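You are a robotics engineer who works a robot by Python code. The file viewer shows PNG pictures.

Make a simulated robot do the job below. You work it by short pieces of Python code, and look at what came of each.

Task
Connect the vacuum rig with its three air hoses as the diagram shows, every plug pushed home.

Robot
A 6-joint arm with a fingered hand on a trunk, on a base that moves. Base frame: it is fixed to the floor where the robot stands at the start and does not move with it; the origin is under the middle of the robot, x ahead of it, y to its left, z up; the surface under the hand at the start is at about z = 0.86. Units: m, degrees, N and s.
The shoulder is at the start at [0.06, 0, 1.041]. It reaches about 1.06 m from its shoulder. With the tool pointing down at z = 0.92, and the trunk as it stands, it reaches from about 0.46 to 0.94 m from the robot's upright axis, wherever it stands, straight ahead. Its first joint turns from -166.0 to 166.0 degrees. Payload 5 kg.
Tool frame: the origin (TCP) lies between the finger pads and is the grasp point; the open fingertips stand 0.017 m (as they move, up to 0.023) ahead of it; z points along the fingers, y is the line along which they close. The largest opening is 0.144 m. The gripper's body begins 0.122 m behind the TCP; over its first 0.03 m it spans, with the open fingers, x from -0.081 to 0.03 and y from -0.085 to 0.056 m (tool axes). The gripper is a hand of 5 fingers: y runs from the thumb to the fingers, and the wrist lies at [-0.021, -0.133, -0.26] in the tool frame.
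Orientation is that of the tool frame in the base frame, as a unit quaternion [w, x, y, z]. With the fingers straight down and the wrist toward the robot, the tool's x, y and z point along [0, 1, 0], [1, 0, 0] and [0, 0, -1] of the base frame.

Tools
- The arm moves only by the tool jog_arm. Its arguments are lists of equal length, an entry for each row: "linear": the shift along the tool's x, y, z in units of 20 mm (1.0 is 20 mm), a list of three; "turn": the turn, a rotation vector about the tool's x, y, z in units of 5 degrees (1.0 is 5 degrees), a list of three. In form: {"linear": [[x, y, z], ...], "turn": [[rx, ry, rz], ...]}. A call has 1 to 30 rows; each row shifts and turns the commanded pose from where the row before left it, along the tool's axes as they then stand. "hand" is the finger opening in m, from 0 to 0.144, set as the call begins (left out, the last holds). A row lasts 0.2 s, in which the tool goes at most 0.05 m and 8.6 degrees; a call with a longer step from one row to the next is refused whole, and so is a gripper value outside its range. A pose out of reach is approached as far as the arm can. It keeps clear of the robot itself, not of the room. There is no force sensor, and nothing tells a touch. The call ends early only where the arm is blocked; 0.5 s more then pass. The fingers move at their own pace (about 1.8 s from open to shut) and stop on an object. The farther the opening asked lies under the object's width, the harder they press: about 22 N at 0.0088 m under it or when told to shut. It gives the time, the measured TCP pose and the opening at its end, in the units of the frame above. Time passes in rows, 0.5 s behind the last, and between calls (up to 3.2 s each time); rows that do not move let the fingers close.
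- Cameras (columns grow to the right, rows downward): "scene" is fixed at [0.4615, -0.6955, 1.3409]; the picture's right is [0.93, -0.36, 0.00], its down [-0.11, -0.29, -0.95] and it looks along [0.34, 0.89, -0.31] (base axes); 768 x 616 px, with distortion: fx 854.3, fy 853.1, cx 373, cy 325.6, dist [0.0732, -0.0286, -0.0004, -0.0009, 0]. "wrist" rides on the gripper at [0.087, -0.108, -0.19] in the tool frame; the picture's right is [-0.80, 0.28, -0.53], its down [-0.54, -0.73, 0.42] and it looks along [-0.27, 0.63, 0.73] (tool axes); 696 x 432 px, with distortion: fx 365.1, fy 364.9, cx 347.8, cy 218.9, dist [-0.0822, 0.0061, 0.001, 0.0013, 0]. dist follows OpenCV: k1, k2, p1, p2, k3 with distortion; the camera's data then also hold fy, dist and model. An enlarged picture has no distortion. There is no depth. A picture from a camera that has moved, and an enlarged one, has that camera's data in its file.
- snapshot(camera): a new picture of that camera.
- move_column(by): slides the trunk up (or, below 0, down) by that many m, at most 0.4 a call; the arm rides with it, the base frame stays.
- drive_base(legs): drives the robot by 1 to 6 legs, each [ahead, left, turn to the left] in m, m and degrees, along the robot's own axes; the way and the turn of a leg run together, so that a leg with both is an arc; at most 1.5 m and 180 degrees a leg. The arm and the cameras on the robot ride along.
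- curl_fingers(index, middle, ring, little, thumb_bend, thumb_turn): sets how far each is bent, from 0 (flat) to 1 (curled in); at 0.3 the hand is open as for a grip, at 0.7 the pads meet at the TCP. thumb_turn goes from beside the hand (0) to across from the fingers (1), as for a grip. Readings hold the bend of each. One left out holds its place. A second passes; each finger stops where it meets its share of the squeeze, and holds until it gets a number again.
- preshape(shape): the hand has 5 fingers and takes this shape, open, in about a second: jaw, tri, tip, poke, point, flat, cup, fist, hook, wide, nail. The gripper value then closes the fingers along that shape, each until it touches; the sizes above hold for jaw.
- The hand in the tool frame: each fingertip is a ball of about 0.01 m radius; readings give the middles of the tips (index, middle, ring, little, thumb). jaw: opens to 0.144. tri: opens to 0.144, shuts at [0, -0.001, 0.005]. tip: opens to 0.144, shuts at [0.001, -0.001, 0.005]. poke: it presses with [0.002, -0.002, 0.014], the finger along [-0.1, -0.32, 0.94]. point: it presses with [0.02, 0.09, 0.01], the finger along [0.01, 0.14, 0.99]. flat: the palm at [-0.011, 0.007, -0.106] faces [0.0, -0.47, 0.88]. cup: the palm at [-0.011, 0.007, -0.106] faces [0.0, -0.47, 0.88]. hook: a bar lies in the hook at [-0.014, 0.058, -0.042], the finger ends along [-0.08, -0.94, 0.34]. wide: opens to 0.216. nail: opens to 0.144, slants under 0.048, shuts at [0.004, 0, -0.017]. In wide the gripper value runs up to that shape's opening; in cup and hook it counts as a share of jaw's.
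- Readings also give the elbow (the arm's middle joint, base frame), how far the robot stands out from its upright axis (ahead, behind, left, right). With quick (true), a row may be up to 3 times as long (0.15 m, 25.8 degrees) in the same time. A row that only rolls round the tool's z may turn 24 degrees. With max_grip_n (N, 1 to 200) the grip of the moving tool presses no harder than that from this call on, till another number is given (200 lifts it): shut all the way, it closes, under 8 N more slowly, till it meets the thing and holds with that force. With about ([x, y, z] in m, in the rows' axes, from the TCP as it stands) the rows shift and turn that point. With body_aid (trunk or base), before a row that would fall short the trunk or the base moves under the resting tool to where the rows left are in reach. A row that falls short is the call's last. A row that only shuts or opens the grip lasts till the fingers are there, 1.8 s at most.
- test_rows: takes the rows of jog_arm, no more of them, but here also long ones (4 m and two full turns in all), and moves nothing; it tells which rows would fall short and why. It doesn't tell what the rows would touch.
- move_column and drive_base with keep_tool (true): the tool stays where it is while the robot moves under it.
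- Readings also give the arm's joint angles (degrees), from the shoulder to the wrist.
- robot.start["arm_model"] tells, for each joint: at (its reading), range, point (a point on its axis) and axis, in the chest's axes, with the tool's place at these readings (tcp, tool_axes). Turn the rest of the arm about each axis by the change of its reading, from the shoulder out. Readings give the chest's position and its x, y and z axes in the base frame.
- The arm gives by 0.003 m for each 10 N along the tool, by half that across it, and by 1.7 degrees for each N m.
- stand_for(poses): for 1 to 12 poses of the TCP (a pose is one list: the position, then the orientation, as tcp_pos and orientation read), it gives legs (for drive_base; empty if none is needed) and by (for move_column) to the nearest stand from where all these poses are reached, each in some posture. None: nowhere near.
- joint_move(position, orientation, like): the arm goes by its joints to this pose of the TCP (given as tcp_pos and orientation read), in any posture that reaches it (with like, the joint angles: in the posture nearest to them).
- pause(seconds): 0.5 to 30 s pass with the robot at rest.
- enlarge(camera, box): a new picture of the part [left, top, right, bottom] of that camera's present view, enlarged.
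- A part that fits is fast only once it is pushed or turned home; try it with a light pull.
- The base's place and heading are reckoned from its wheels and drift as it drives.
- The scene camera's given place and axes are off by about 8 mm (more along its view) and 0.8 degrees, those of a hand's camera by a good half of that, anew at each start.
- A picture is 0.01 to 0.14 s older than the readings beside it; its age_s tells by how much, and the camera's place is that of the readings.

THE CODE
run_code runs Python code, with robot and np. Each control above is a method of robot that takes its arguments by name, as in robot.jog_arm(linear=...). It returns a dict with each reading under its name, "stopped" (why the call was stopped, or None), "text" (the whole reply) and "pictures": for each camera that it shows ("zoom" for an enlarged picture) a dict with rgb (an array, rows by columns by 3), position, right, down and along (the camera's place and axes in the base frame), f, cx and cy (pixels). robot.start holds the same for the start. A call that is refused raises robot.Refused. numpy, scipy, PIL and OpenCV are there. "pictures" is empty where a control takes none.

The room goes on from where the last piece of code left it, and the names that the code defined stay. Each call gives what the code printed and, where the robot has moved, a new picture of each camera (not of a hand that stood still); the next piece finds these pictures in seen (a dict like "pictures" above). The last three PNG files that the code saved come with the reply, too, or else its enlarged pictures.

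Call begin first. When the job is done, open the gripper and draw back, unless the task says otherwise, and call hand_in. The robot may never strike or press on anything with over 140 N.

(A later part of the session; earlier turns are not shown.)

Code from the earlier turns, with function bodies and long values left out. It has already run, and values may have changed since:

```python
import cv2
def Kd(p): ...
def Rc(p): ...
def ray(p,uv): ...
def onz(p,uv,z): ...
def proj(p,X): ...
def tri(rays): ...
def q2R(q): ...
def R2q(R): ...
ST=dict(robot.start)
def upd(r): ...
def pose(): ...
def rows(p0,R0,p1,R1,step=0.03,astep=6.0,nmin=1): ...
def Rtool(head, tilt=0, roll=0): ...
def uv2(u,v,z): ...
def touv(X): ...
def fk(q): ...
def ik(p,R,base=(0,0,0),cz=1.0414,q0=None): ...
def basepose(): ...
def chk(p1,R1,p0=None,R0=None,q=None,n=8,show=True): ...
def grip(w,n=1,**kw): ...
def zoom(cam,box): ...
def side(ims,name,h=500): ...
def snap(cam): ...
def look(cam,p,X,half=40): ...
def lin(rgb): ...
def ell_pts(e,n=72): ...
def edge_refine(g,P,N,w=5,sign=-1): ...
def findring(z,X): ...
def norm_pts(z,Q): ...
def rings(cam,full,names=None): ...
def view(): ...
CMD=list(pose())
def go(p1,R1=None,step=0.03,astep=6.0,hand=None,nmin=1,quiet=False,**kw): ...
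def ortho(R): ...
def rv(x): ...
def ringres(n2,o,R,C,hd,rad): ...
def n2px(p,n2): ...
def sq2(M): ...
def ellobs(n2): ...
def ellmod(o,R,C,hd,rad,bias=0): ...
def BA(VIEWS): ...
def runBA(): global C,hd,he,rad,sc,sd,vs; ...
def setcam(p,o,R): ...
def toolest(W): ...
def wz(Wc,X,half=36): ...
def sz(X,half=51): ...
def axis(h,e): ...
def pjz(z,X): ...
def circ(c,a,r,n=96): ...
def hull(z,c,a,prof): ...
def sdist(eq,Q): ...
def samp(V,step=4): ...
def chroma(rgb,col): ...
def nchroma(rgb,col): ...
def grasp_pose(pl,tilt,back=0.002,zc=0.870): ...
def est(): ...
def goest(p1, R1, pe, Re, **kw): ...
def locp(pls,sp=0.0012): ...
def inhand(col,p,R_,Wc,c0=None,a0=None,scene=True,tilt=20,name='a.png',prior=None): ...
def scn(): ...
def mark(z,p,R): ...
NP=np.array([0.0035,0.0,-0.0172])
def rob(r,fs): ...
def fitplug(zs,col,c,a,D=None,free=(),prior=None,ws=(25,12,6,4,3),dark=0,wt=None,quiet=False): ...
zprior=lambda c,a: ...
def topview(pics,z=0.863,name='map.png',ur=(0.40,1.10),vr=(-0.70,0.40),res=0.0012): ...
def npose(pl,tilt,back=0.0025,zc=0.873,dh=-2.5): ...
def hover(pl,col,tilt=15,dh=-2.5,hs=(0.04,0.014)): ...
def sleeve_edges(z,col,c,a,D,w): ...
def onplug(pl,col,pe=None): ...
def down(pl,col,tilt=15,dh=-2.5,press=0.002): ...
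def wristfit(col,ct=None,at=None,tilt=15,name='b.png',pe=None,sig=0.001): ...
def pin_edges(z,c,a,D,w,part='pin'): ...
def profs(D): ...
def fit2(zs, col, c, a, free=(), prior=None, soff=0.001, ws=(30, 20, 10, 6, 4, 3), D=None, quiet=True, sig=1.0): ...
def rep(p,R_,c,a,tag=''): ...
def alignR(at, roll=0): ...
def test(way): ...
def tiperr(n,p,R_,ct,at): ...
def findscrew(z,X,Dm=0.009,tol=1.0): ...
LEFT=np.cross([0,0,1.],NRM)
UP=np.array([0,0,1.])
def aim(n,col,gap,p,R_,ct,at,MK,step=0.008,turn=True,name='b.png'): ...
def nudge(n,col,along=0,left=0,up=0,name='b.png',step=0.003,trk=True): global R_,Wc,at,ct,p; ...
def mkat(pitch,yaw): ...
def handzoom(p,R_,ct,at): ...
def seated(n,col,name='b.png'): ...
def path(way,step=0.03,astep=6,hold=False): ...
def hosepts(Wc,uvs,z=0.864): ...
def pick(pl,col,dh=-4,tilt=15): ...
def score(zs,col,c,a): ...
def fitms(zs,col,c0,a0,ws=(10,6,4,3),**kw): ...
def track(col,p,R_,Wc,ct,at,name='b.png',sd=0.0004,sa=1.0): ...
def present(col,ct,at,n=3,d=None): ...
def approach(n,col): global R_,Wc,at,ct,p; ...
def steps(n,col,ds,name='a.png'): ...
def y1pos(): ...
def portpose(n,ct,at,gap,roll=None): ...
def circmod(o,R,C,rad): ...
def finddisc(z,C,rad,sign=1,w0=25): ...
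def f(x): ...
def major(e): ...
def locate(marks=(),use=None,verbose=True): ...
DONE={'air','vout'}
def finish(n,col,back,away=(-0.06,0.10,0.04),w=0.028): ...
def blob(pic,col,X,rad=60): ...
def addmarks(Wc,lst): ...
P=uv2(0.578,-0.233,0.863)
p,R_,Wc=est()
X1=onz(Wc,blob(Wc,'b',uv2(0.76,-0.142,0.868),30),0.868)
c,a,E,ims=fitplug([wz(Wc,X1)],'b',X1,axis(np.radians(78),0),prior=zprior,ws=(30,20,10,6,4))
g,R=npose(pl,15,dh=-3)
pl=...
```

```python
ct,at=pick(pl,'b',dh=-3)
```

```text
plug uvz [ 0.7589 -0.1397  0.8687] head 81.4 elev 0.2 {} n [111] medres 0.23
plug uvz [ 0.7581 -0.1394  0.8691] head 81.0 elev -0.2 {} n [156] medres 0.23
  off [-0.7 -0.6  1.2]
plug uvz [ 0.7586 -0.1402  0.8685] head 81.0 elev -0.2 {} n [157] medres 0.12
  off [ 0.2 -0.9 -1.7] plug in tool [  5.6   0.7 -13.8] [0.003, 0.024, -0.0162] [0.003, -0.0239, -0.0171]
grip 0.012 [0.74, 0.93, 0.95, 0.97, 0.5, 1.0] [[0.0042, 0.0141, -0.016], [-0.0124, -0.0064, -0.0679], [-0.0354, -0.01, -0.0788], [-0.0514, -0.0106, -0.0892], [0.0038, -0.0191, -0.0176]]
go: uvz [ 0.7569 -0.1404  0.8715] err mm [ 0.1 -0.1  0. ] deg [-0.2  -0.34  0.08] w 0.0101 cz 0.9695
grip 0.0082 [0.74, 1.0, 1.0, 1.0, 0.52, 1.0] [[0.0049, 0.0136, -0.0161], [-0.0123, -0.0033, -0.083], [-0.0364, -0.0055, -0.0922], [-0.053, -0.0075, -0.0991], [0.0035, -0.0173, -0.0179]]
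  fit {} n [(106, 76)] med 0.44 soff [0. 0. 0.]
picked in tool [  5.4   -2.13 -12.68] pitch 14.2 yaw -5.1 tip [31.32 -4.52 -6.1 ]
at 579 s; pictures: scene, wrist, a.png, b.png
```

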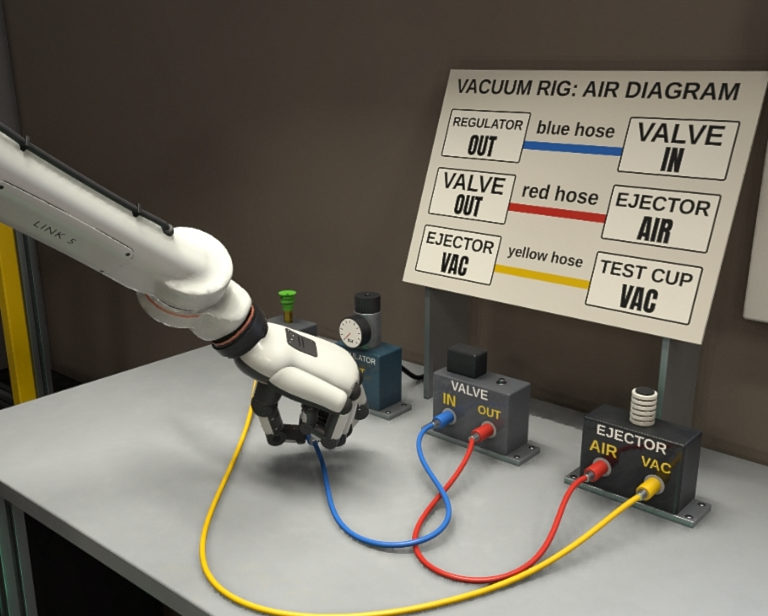

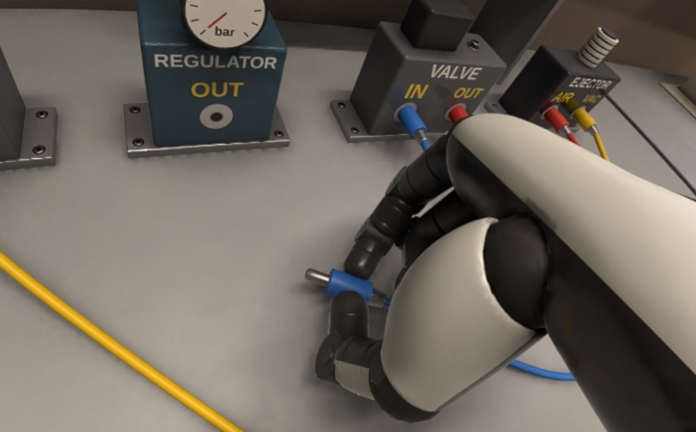

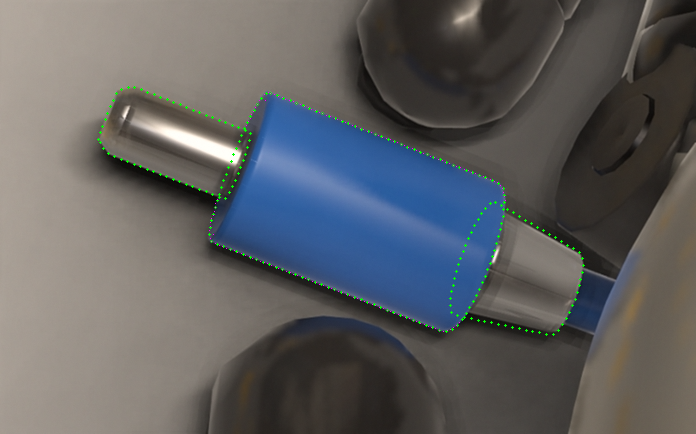

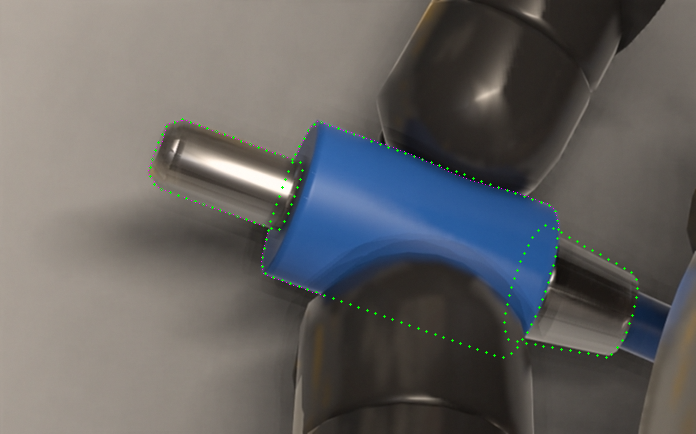

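```python
ok=path([(uv2(0.755,-0.142,0.905),Rtool(76,13)),(uv2(0.75,-0.155,0.912),Rtool(30,12))],step=0.01,astep=4,hold=True)
if ok:
    r=upd(robot.move_column(by=0.07,keep_tool=True));CMD[:]=list(pose())
    if path([(uv2(0.745,-0.17,0.91),Rtool(-25,12))],step=0.01,astep=4,hold=True):
        ct,at=present('b',ct,at,3)
```

```text
ik [  2.   2.   0. 117. -40.  32.  60.] 0.0
  ik [ -8.  13.   0. 104. -64.  76.  98.] 0.0
go: uvz [ 0.7529 -0.1412  0.9053] err mm [-2.1  0.8  0.3] deg [ 0.06 -0.34  0.32] w 0.0082 cz 0.9695
go: uvz [ 0.7501 -0.1543  0.9122] err mm [0.1 0.7 0.2] deg [-0.33 -0.18  0.41] w 0.0082 cz 0.9695
  ik [ -6.  37.   0.  77. -65. 114. 120.] 0.0
go: uvz [ 0.7445 -0.1707  0.9101] err mm [-0.5 -0.7  0.1] deg [ 0.04 -0.02  0.26] w 0.0082 cz 1.0389
 in tool [  6.04  -1.67 -12.53] pitch 14.5 yaw -1.7 tip [32.02 -2.48 -5.81]
 in tool [  6.01  -1.64 -12.47] pitch 14.4 yaw -1.8 tip [32.   -2.48 -5.79]
 in tool [  5.79  -1.64 -12.25] pitch 14.5 yaw -2.5 tip [31.77 -2.79 -5.55]
MEAN in tool [  5.95  -1.65 -12.42] pitch 14.5 yaw -2.0 tip [31.93 -2.58 -5.71]
[0.0049, 0.0136, -0.0161] [0.004, -0.0174, -0.0179]
at 590 s; pictures: scene, wrist, a.png
```

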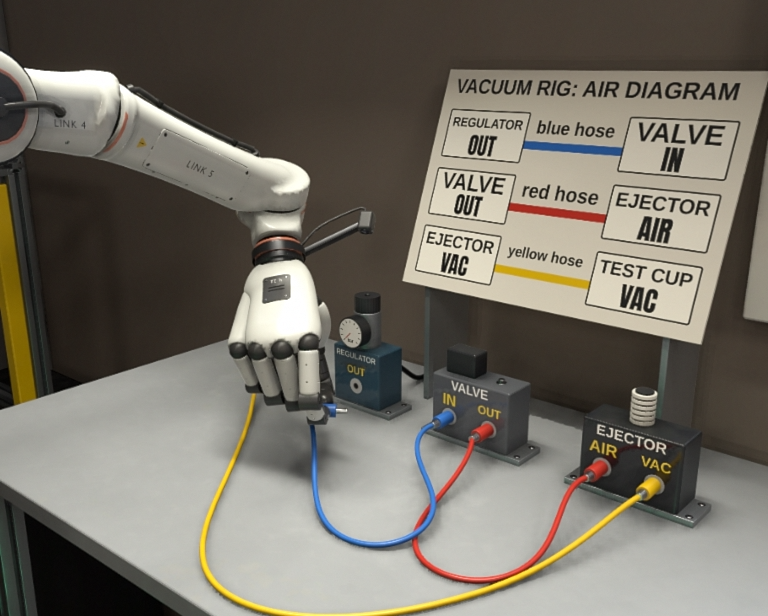

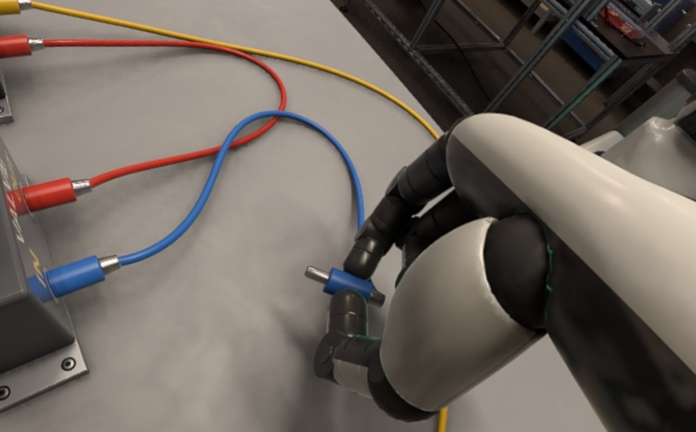

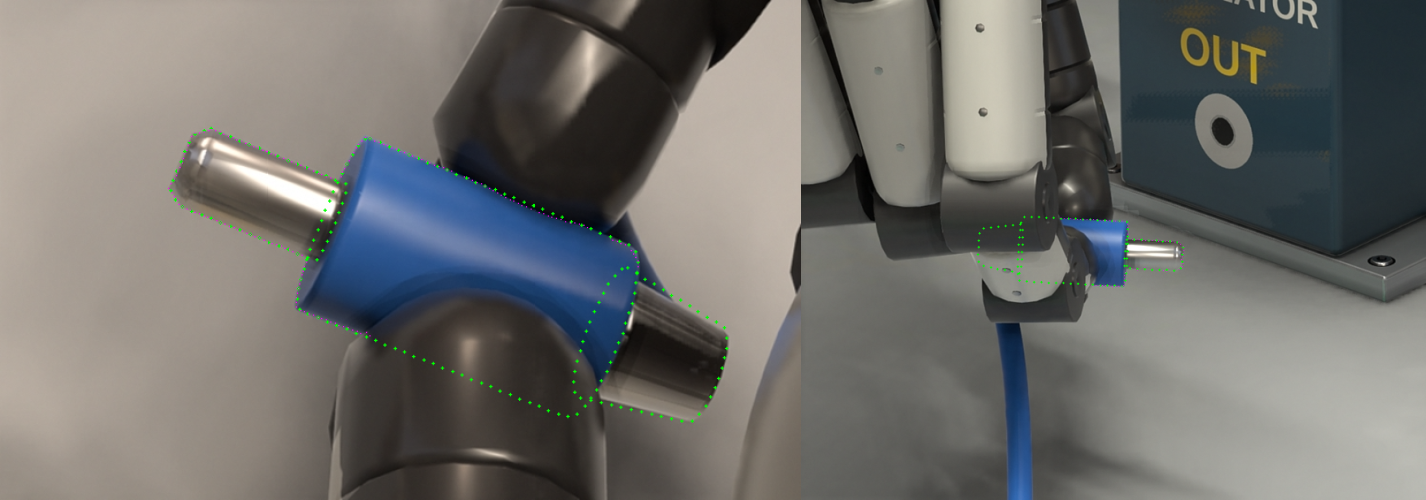

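```python
p,R_,Wc=est()
G0=uv2(0.884,-0.086,0.978)
th=np.linspace(0,2*np.pi,48)
rim=np.array([G0+0.022*(LEFT*np.cos(t)+UP*np.sin(t)) for t in th])
def ghost(roll,extra=0):
    a_,b_=portpose('reg',ct,at,-0.017,roll=roll)
    return (rim-a_)@b_
T=ghost(0);print(T.min(0),T.max(0))
Xn=p+T@R_.T
zs=upd(robot.enlarge(camera='scene',box=[220,240,400,440])) if False else None
z=sz(Xn.mean(0));im=z['rgb'].copy()
for x in proj(z,Xn): cv2.circle(im,tuple(int(v) for v in x),1,(0,255,0),-1)
iw=Wc['rgb'].copy()
for x in proj(Wc,Xn): cv2.circle(iw,tuple(int(v) for v in x),1,(0,255,0),-1)
side([im,iw],'a.png',600)
print('scene cam in tool',R_.T@(z['position']-p))
z2=sz(G0);im2=z2['rgb'].copy()
for x in proj(z2,rim): cv2.circle(im2,tuple(int(v) for v in x),1,(0,255,0),-1)
side([im2],'b.png',600)
```

```text
[ 0.0205 -0.0245 -0.113 ] [ 0.0316  0.0194 -0.0704]
scene cam in tool [ 0.2105  0.9395 -0.3907]
at 590 s; pictures: a.png, b.png
```

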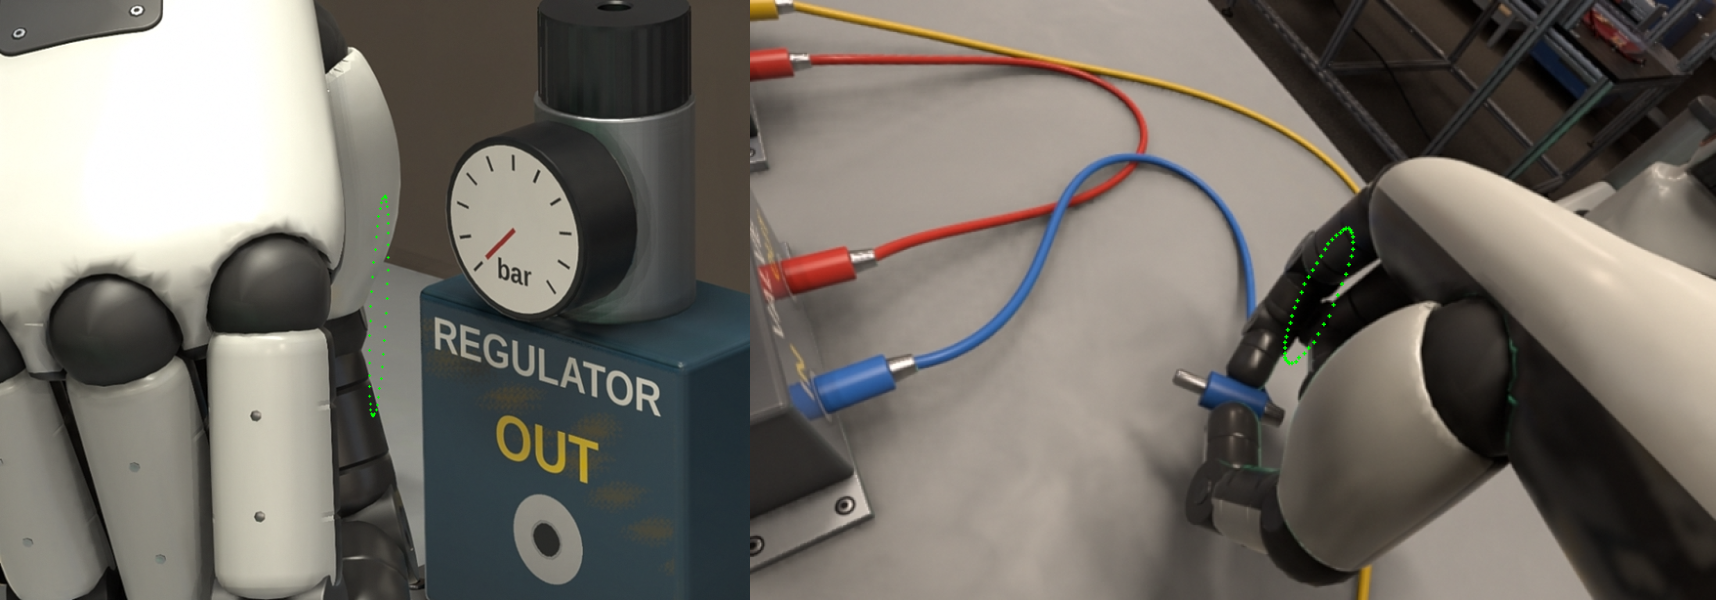

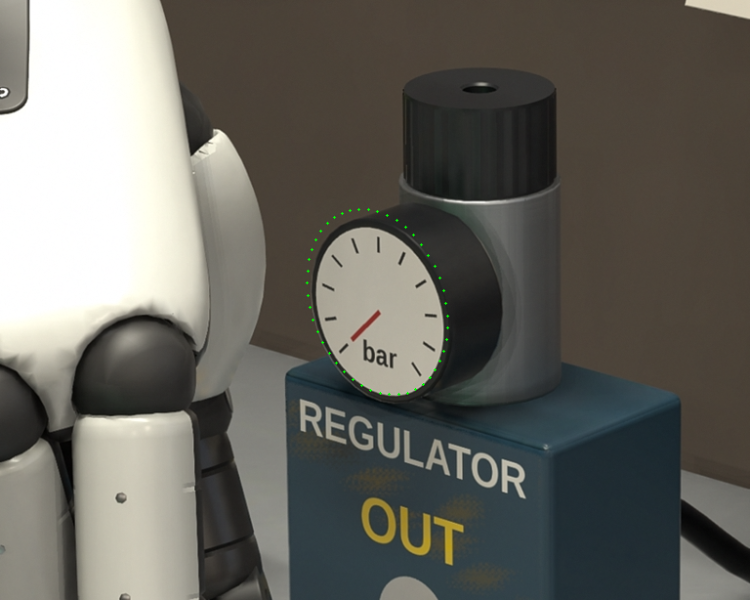

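```python
ROLL=0;MK=['reLf','reLb','vaLf','vaLb']
a_,b_=portpose('reg',ct,at,0.07)
if path([(uv2(0.76,-0.13,0.91),Rtool(20,13)),(a_,b_)],step=0.01,astep=4,hold=True):
    upd(robot.pause(seconds=0.5))
    p,R_,Wc=locate(MK);ct,at=track('b',p,R_,Wc,ct,at);tiperr('reg',p,R_,ct,at)
    p,R_,Wc,ct,at=aim('reg','b',0.042,p,R_,ct,at,MK)
```

```text
ik [-12.  22.   0. 101. -65.  78. 113.] 0.0
  ik [-15.  28.   0.  98. -66.  74. 116.] 0.0
go: uvz [ 0.7614 -0.1306  0.9092] err mm [ 1.4 -0.6 -0.8] deg [ 0.15 -0.1  -0.17] w 0.0081 cz 1.0389
go: uvz [ 0.7954 -0.0888  0.8818] err mm [ 0.8 -0.4 -0.9] deg [ 0.07 -0.05  0.01] w 0.0081 cz 1.0389
locate ['reg', 'reLf', 'reLb', 'vaLf'] uvz [ 0.7955 -0.0884  0.8821] corr [-0.1 -0.4 -0.7] res 0.8 vs cmd [ 0.9 -0.  -0.6]
track in tool [  5.94  -1.82 -12.37] pitch 14.4 yaw -2.3 tip [31.92 -2.92 -5.69]
tip rel port: along -69.1 left 0.20 up -0.53 mm; yaw 0.2 pitch 0.2
locate ['reg', 'reLf', 'reLb'] uvz [ 0.8222 -0.0889  0.8827] corr [ 0.1 -0.3  0.1] res 0.5 vs cmd [-0.4 -0.4  0. ]
track in tool [  5.96  -1.83 -12.38] pitch 14.2 yaw -2.5 tip [31.96 -2.98 -5.79]
tip rel port: along -42.4 left -0.18 up 0.14 mm; yaw 0.4 pitch 0.2
at 597 s; pictures: scene, wrist, b.png
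```

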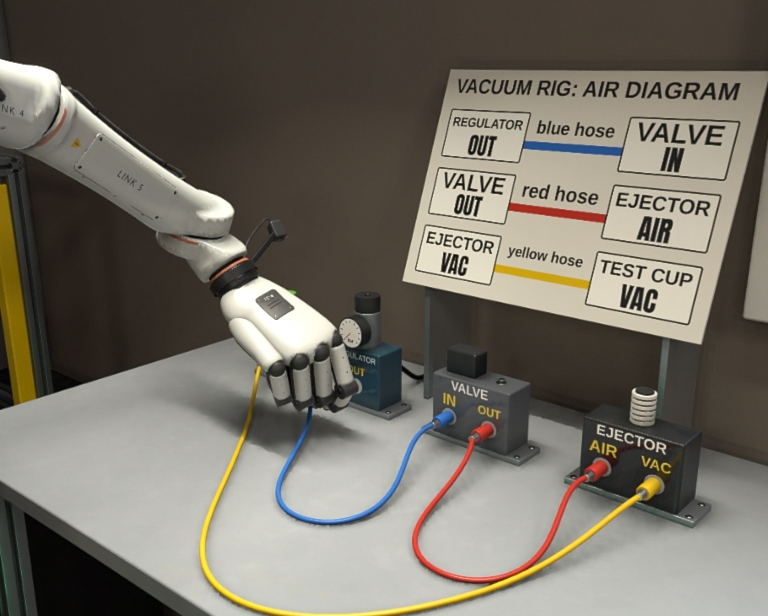

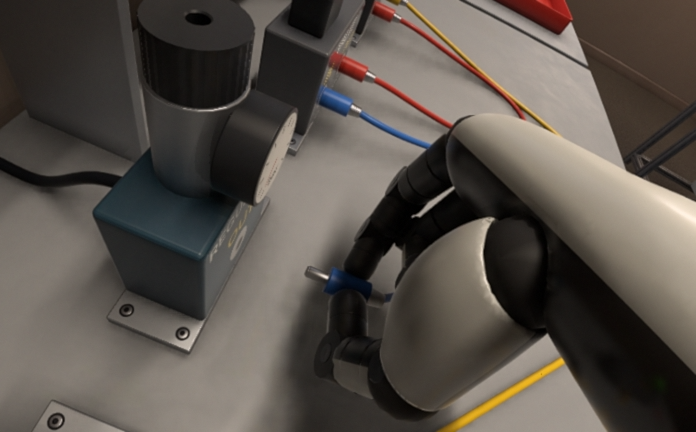

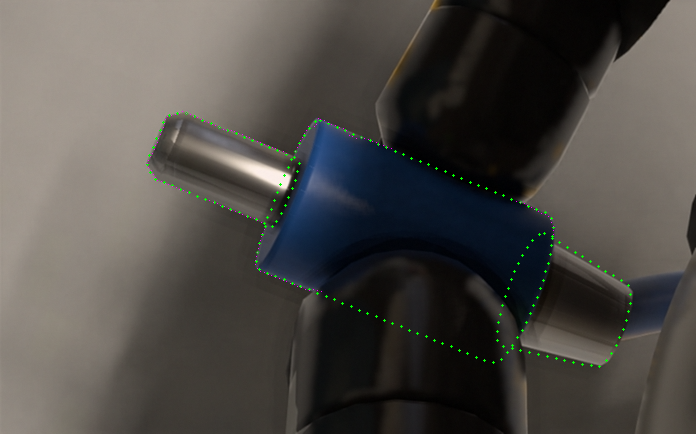

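```python
MK=['reLf','reLb']
e=approach('reg','b')
side([handzoom(p,R_,ct,at),sz(G0-UP*0.03)['rgb']],'a.png',500)
```

```text
locate ['reLf', 'reLb'] uvz [ 0.845  -0.0885  0.8813] corr [-1.2 -1.1  0. ] res 1.9 vs cmd [ 0.5  0.1 -1.4]
track in tool [  5.96  -1.84 -12.41] pitch 14.1 yaw -2.5 tip [31.98 -3.03 -5.89]
tip rel port: along -19.5 left 0.22 up -1.35 mm; yaw 0.0 pitch 0.1
tip rel port: along -19.5 left 0.22 up -1.35 mm; yaw 0.0 pitch 0.1
locate ['reLf', 'reLb'] uvz [ 0.8555 -0.0893  0.884 ] corr [-0.2  0.3 -0.3] res 0.4 vs cmd [ 0.6 -0.5  0.3]
tip rel port: along -9.0 left -0.58 up 1.32 mm; yaw 0.0 pitch 0.1
locate ['reLf', 'reLb'] uvz [ 0.859  -0.0887  0.8837] corr [ 0.2 -0.6  0.1] res 0.5 vs cmd [ 0.1 -0.4  1. ]
tip rel port: along -5.5 left -0.05 up 1.08 mm; yaw 0.0 pitch 0.1
locate ['reLf', 'reLb'] uvz [ 0.8624 -0.0882  0.8825] corr [ 0.3  0.2 -0.4] res 0.5 vs cmd [0.  0.1 0.5]
tip rel port: along -2.1 left 0.50 up -0.16 mm; yaw 0.0 pitch 0.1
at 603 s; pictures: scene, wrist, b.png, a.png
```

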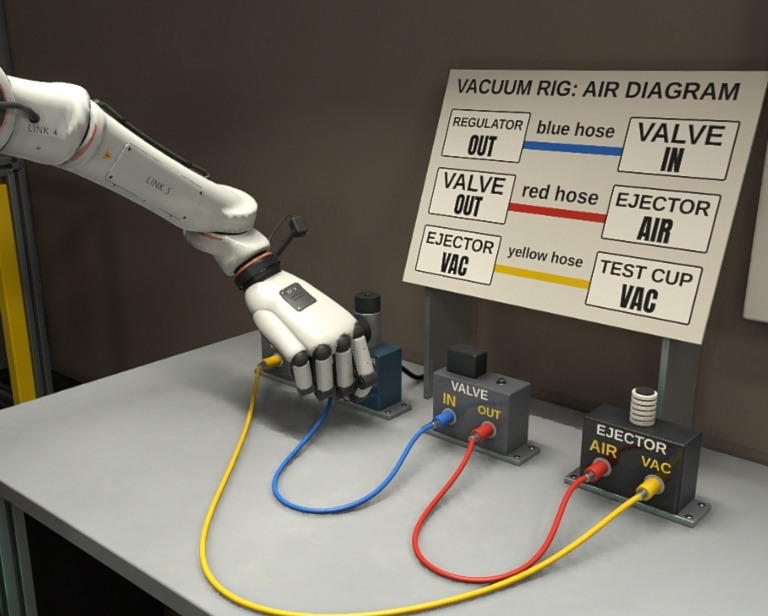

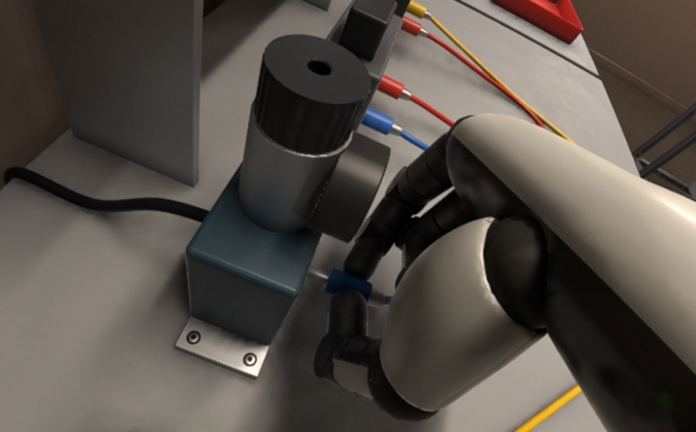

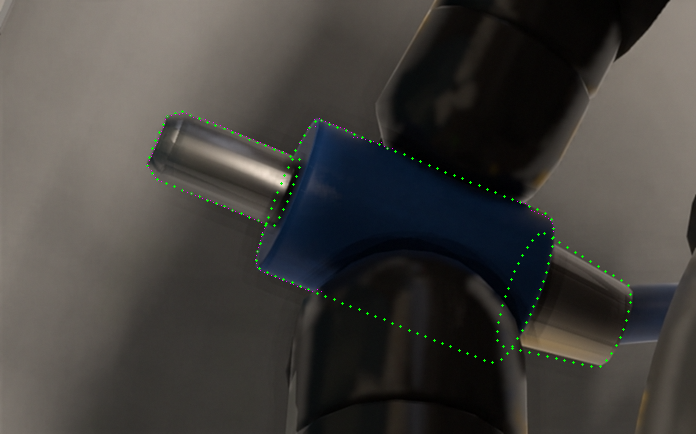

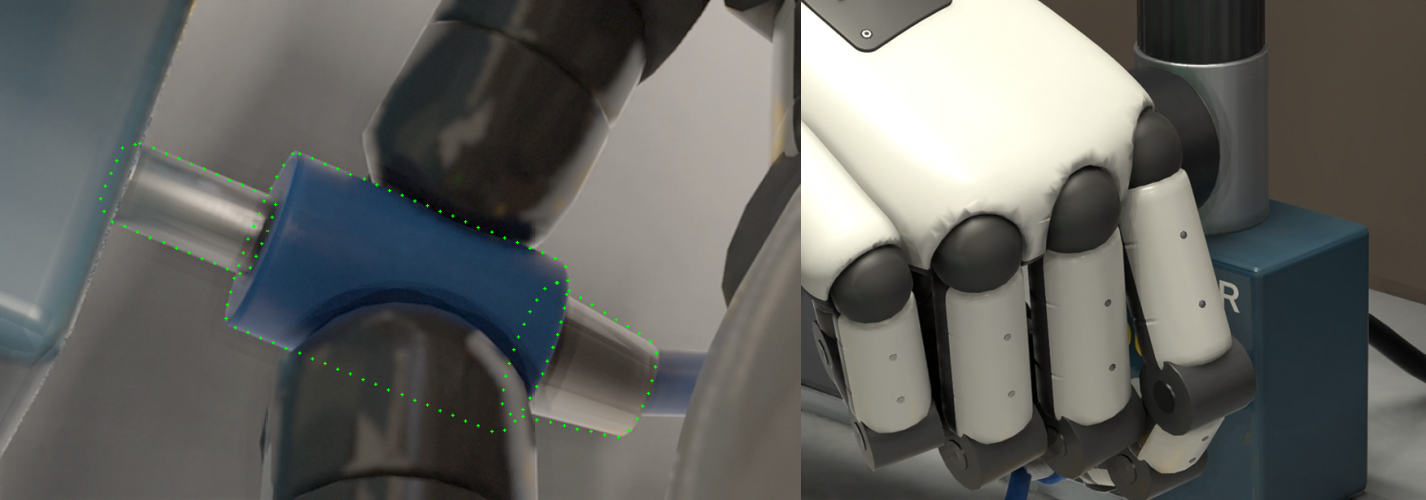

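```python
steps('reg','b',[(3,-0.2,0),3,3])
```

```text
locate ['reLf', 'reLb'] uvz [ 0.8655 -0.0879  0.8818] corr [0.  0.1 0.1] res 0.2 vs cmd [ 0.1  0.7 -0.2]
tip rel port: along 1.0 left 0.80 up -0.89 mm; yaw -0.0 pitch 0.1
      0.0079 [0.0049, 0.0136, -0.0161] [0.0027, -0.0167, -0.0181]
locate ['reLf', 'reLb'] uvz [ 0.8681 -0.0887  0.8824] corr [-1.  -0.5 -0.1] res 1.1 vs cmd [-0.3 -0.2  0.4]
tip rel port: along 3.6 left -0.04 up -0.26 mm; yaw -0.0 pitch 0.2
      0.0079 [0.0049, 0.0136, -0.0161] [0.0027, -0.0167, -0.0181]
locate ['reLf', 'reLb'] uvz [ 0.8715 -0.0881  0.8827] corr [ 0.5 -0.6 -0.4] res 0.9 vs cmd [0.1 0.5 0.7]
tip rel port: along 7.0 left 0.55 up -0.06 mm; yaw -0.1 pitch -0.1
      0.0082 [0.0045, 0.0123, -0.0154] [0.0041, -0.0164, -0.0175]
at 606 s; pictures: scene, wrist, a.png
```

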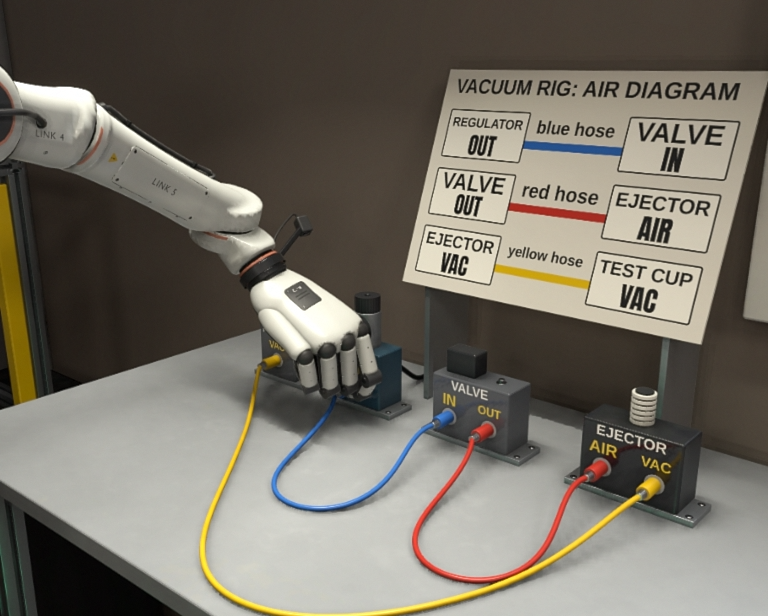

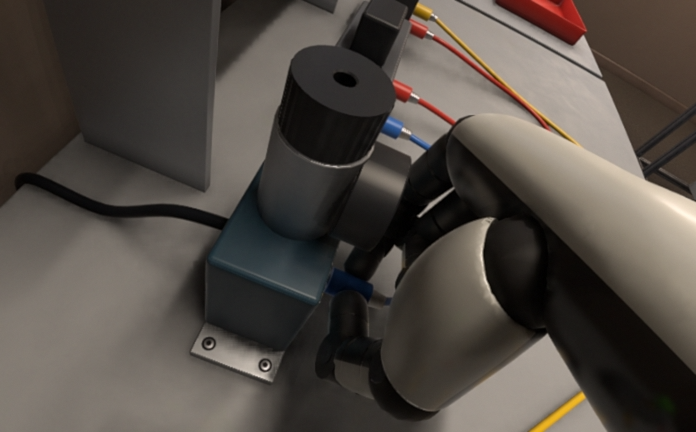

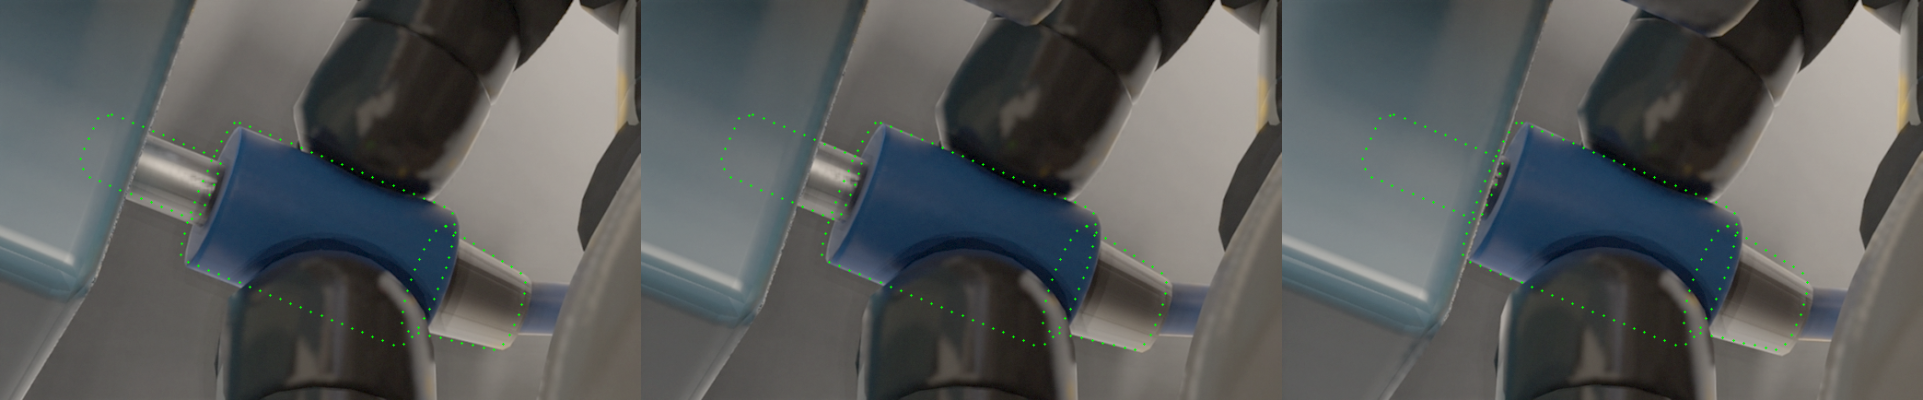

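```python
steps('reg','b',[3,2])
grip(0.0,n=3,max_grip_n=200)
steps('reg','b',[2,2])
```

```text
locate ['reLf', 'reLb'] uvz [ 0.8729 -0.0882  0.8821] corr [ 0.   0.3 -0.1] res 0.3 vs cmd [-1.4  0.3  0.2]
tip rel port: along 8.5 left 0.38 up -0.55 mm; yaw -0.1 pitch 0.0
      0.0083 [0.0045, 0.0123, -0.0154] [0.0041, -0.0164, -0.0175]
locate ['reLf', 'reLb'] uvz [ 0.8743 -0.0884  0.882 ] corr [-0.3  0.1 -0.3] res 0.4 vs cmd [-2.1  0.1  0. ]
tip rel port: along 9.8 left 0.19 up -0.62 mm; yaw -0.2 pitch 0.1
      0.0079 [0.0045, 0.0123, -0.0154] [0.0033, -0.0169, -0.0174]
grip 0.0081 [0.74, 1.0, 1.0, 1.0, 0.53, 1.0] [[0.0045, 0.0123, -0.0154], [-0.0123, -0.0033, -0.083], [-0.0364, -0.0063, -0.0931], [-0.053, -0.0075, -0.0991], [0.003, -0.016, -0.018]]
locate ['reLf', 'reLb'] uvz [ 0.8755 -0.0887  0.8823] corr [ 0.   0.  -0.7] res 0.8 vs cmd [-2.9 -0.1  0.3]
tip rel port: along 11.0 left -0.11 up -0.36 mm; yaw -0.2 pitch 0.1
      0.0079 [0.0045, 0.0123, -0.0154] [0.003, -0.016, -0.018]
locate ['reLf', 'reLb'] uvz [ 0.8775 -0.0887  0.8826] corr [ 0.1 -0.2  0.1] res 0.3 vs cmd [-2.9 -0.2  0.7]
tip rel port: along 13.0 left -0.17 up -0.03 mm; yaw -0.2 pitch 0.1
      0.0078 [0.0045, 0.0123, -0.0154] [0.0038, -0.0164, -0.0176]
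at 611 s; pictures: scene, wrist, a.png
```

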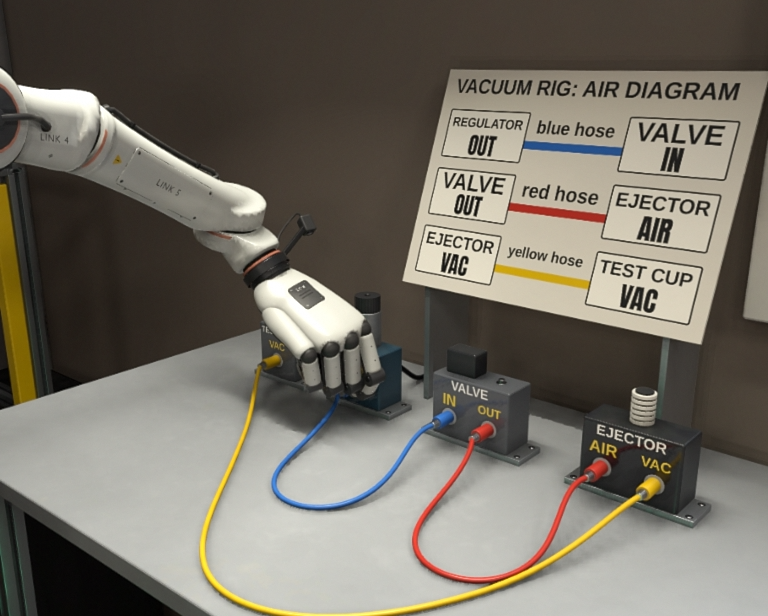

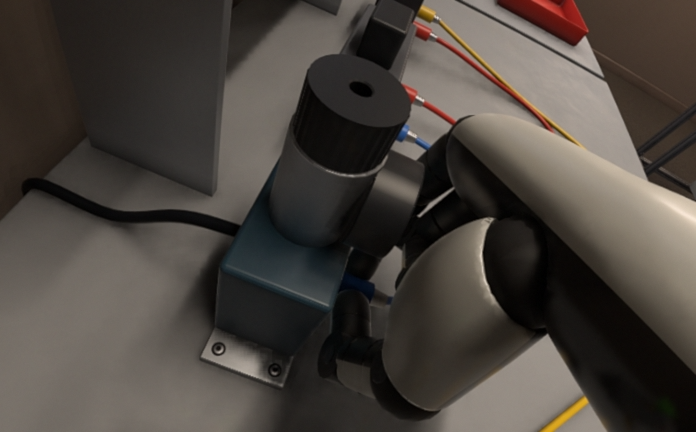

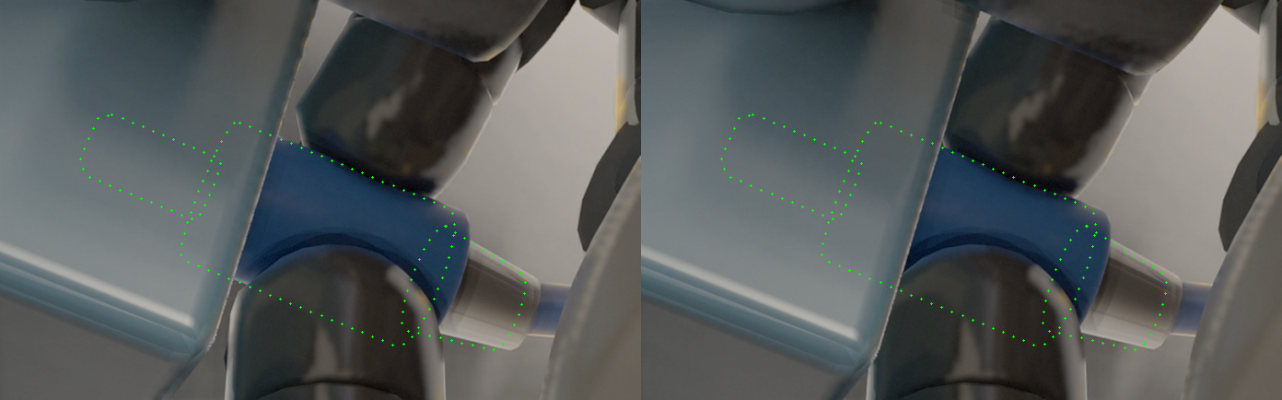

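```python
steps('reg','b',[2,1.5,1.2])
```

```text
locate ['reLf', 'reLb'] uvz [ 0.8791 -0.0884  0.8823] corr [-0.1 -1.2  0.6] res 1.4 vs cmd [-3.3  0.2  0.3]
tip rel port: along 14.6 left 0.21 up -0.39 mm; yaw -0.2 pitch 0.1
      0.0077 [0.0045, 0.0123, -0.0154] [0.004, -0.0156, -0.0178]
locate ['reLf', 'reLb'] uvz [ 0.8799 -0.0885  0.8826] corr [ 0.5 -0.2 -0.3] res 0.6 vs cmd [-4.   0.1  0.6]
tip rel port: along 15.4 left 0.16 up -0.03 mm; yaw -0.1 pitch 0.1
      0.0078 [0.0048, 0.0133, -0.0168] [0.0028, -0.0158, -0.0178]
locate ['reLf', 'reLb'] uvz [ 0.8805 -0.0885  0.8828] corr [ 0.1 -0.1 -0.4] res 0.5 vs cmd [-4.6  0.1  0.8]
tip rel port: along 16.0 left 0.08 up 0.15 mm; yaw -0.2 pitch 0.1
      0.0081 [0.0044, 0.0128, -0.0155] [0.0028, -0.0158, -0.0178]
at 614 s; pictures: scene, wrist, a.png
```

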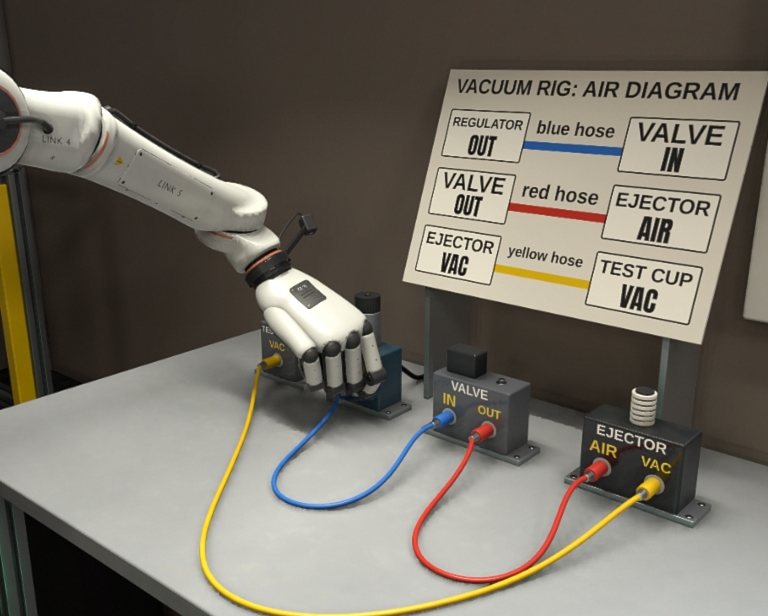

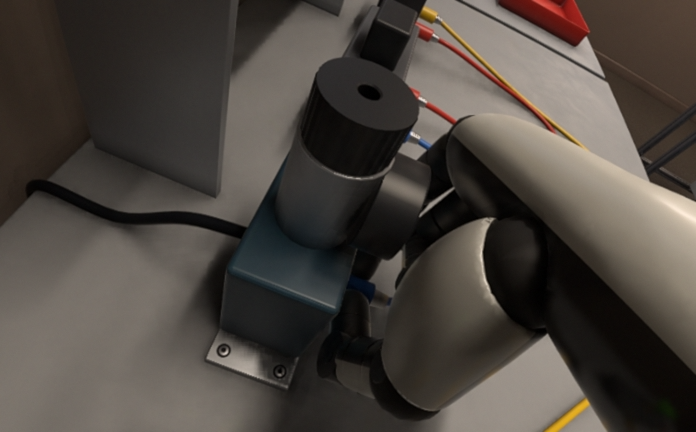

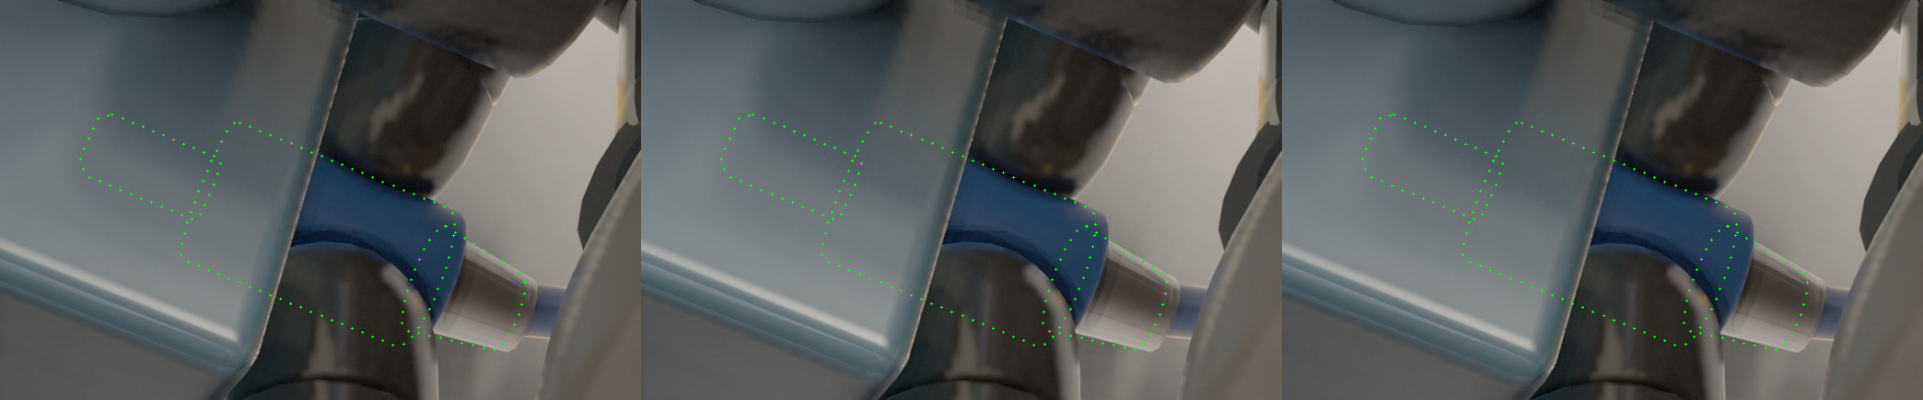

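```python
steps('reg','b',[1.0],name='c.png')
steps('reg','b',[-6.0,-2.0,1.8])
grip(0.026,n=3)
go(CMD[0]+uv2(-0.008,0,0.007),step=0.004)
go(CMD[0]+uv2(-0.03,0,0.035),step=0.01)
go(CMD[0]+uv2(-0.09,0.06,0.08),step=0.02)
DONE.add('reg');seated('reg','b')
```

```text
locate ['reLf', 'reLb'] uvz [ 0.882  -0.0884  0.883 ] corr [ 0.1 -0.3 -0.2] res 0.3 vs cmd [-4.1  0.1  1. ]
tip rel port: along 17.5 left 0.06 up 0.39 mm; yaw -0.3 pitch 0.2
      0.0083 [0.0051, 0.0128, -0.016] [0.0008, -0.016, -0.0178]
locate ['reLf', 'reLb'] uvz [ 0.8807 -0.0885  0.8827] corr [-0.1 -0.9  0.6] res 1.1 vs cmd [0.6 0.1 0.8]
tip rel port: along 16.2 left 0.20 up 0.10 mm; yaw -0.0 pitch 0.1
      0.0082 [0.0051, 0.0128, -0.016] [0.002, -0.0155, -0.0181]
locate ['reLf', 'reLb'] uvz [ 0.8802 -0.0885  0.8829] corr [ 0.1 -0.4  0.3] res 0.4 vs cmd [2.1 0.1 1. ]
tip rel port: along 15.7 left 0.26 up 0.23 mm; yaw 0.1 pitch 0.0
      0.0073 [0.0051, 0.0128, -0.016] [0.0028, -0.0157, -0.0176]
locate ['reLf', 'reLb'] uvz [ 0.8807 -0.0883  0.8829] corr [ 0.  -0.4  0.2] res 0.4 vs cmd [0.8 0.3 0.9]
tip rel port: along 16.2 left 0.36 up 0.22 mm; yaw -0.1 pitch 0.0
      0.0073 [0.0051, 0.0128, -0.016] [0.0025, -0.0156, -0.0185]
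grip 0.0269 [0.72, 0.93, 0.95, 0.96, 0.48, 1.0] [[0.0029, 0.0231, -0.0161], [-0.0135, -0.0056, -0.0685], [-0.0351, -0.0113, -0.0787], [-0.0503, -0.0106, -0.0876], [0.0029, -0.0248, -0.018]]
go: uvz [ 0.8732 -0.0882  0.8896] err mm [1.3 0.4 0.6] deg [-0.25  0.17  0.09] w 0.0268 cz 1.038
go: uvz [ 0.8412 -0.0878  0.9261] err mm [-0.7  0.8  2.1] deg [-0.27  0.06  0.09] w 0.0268 cz 1.038
go: uvz [ 0.7518 -0.0262  1.0053] err mm [-0.1  2.3  1.3] deg [-0.27  0.06  0.09] w 0.0268 cz 1.0379
reg gap to face 0.10 mm left -0.05 up -0.00
at 625 s; pictures: scene, wrist, c.png, a.png, b.png
```

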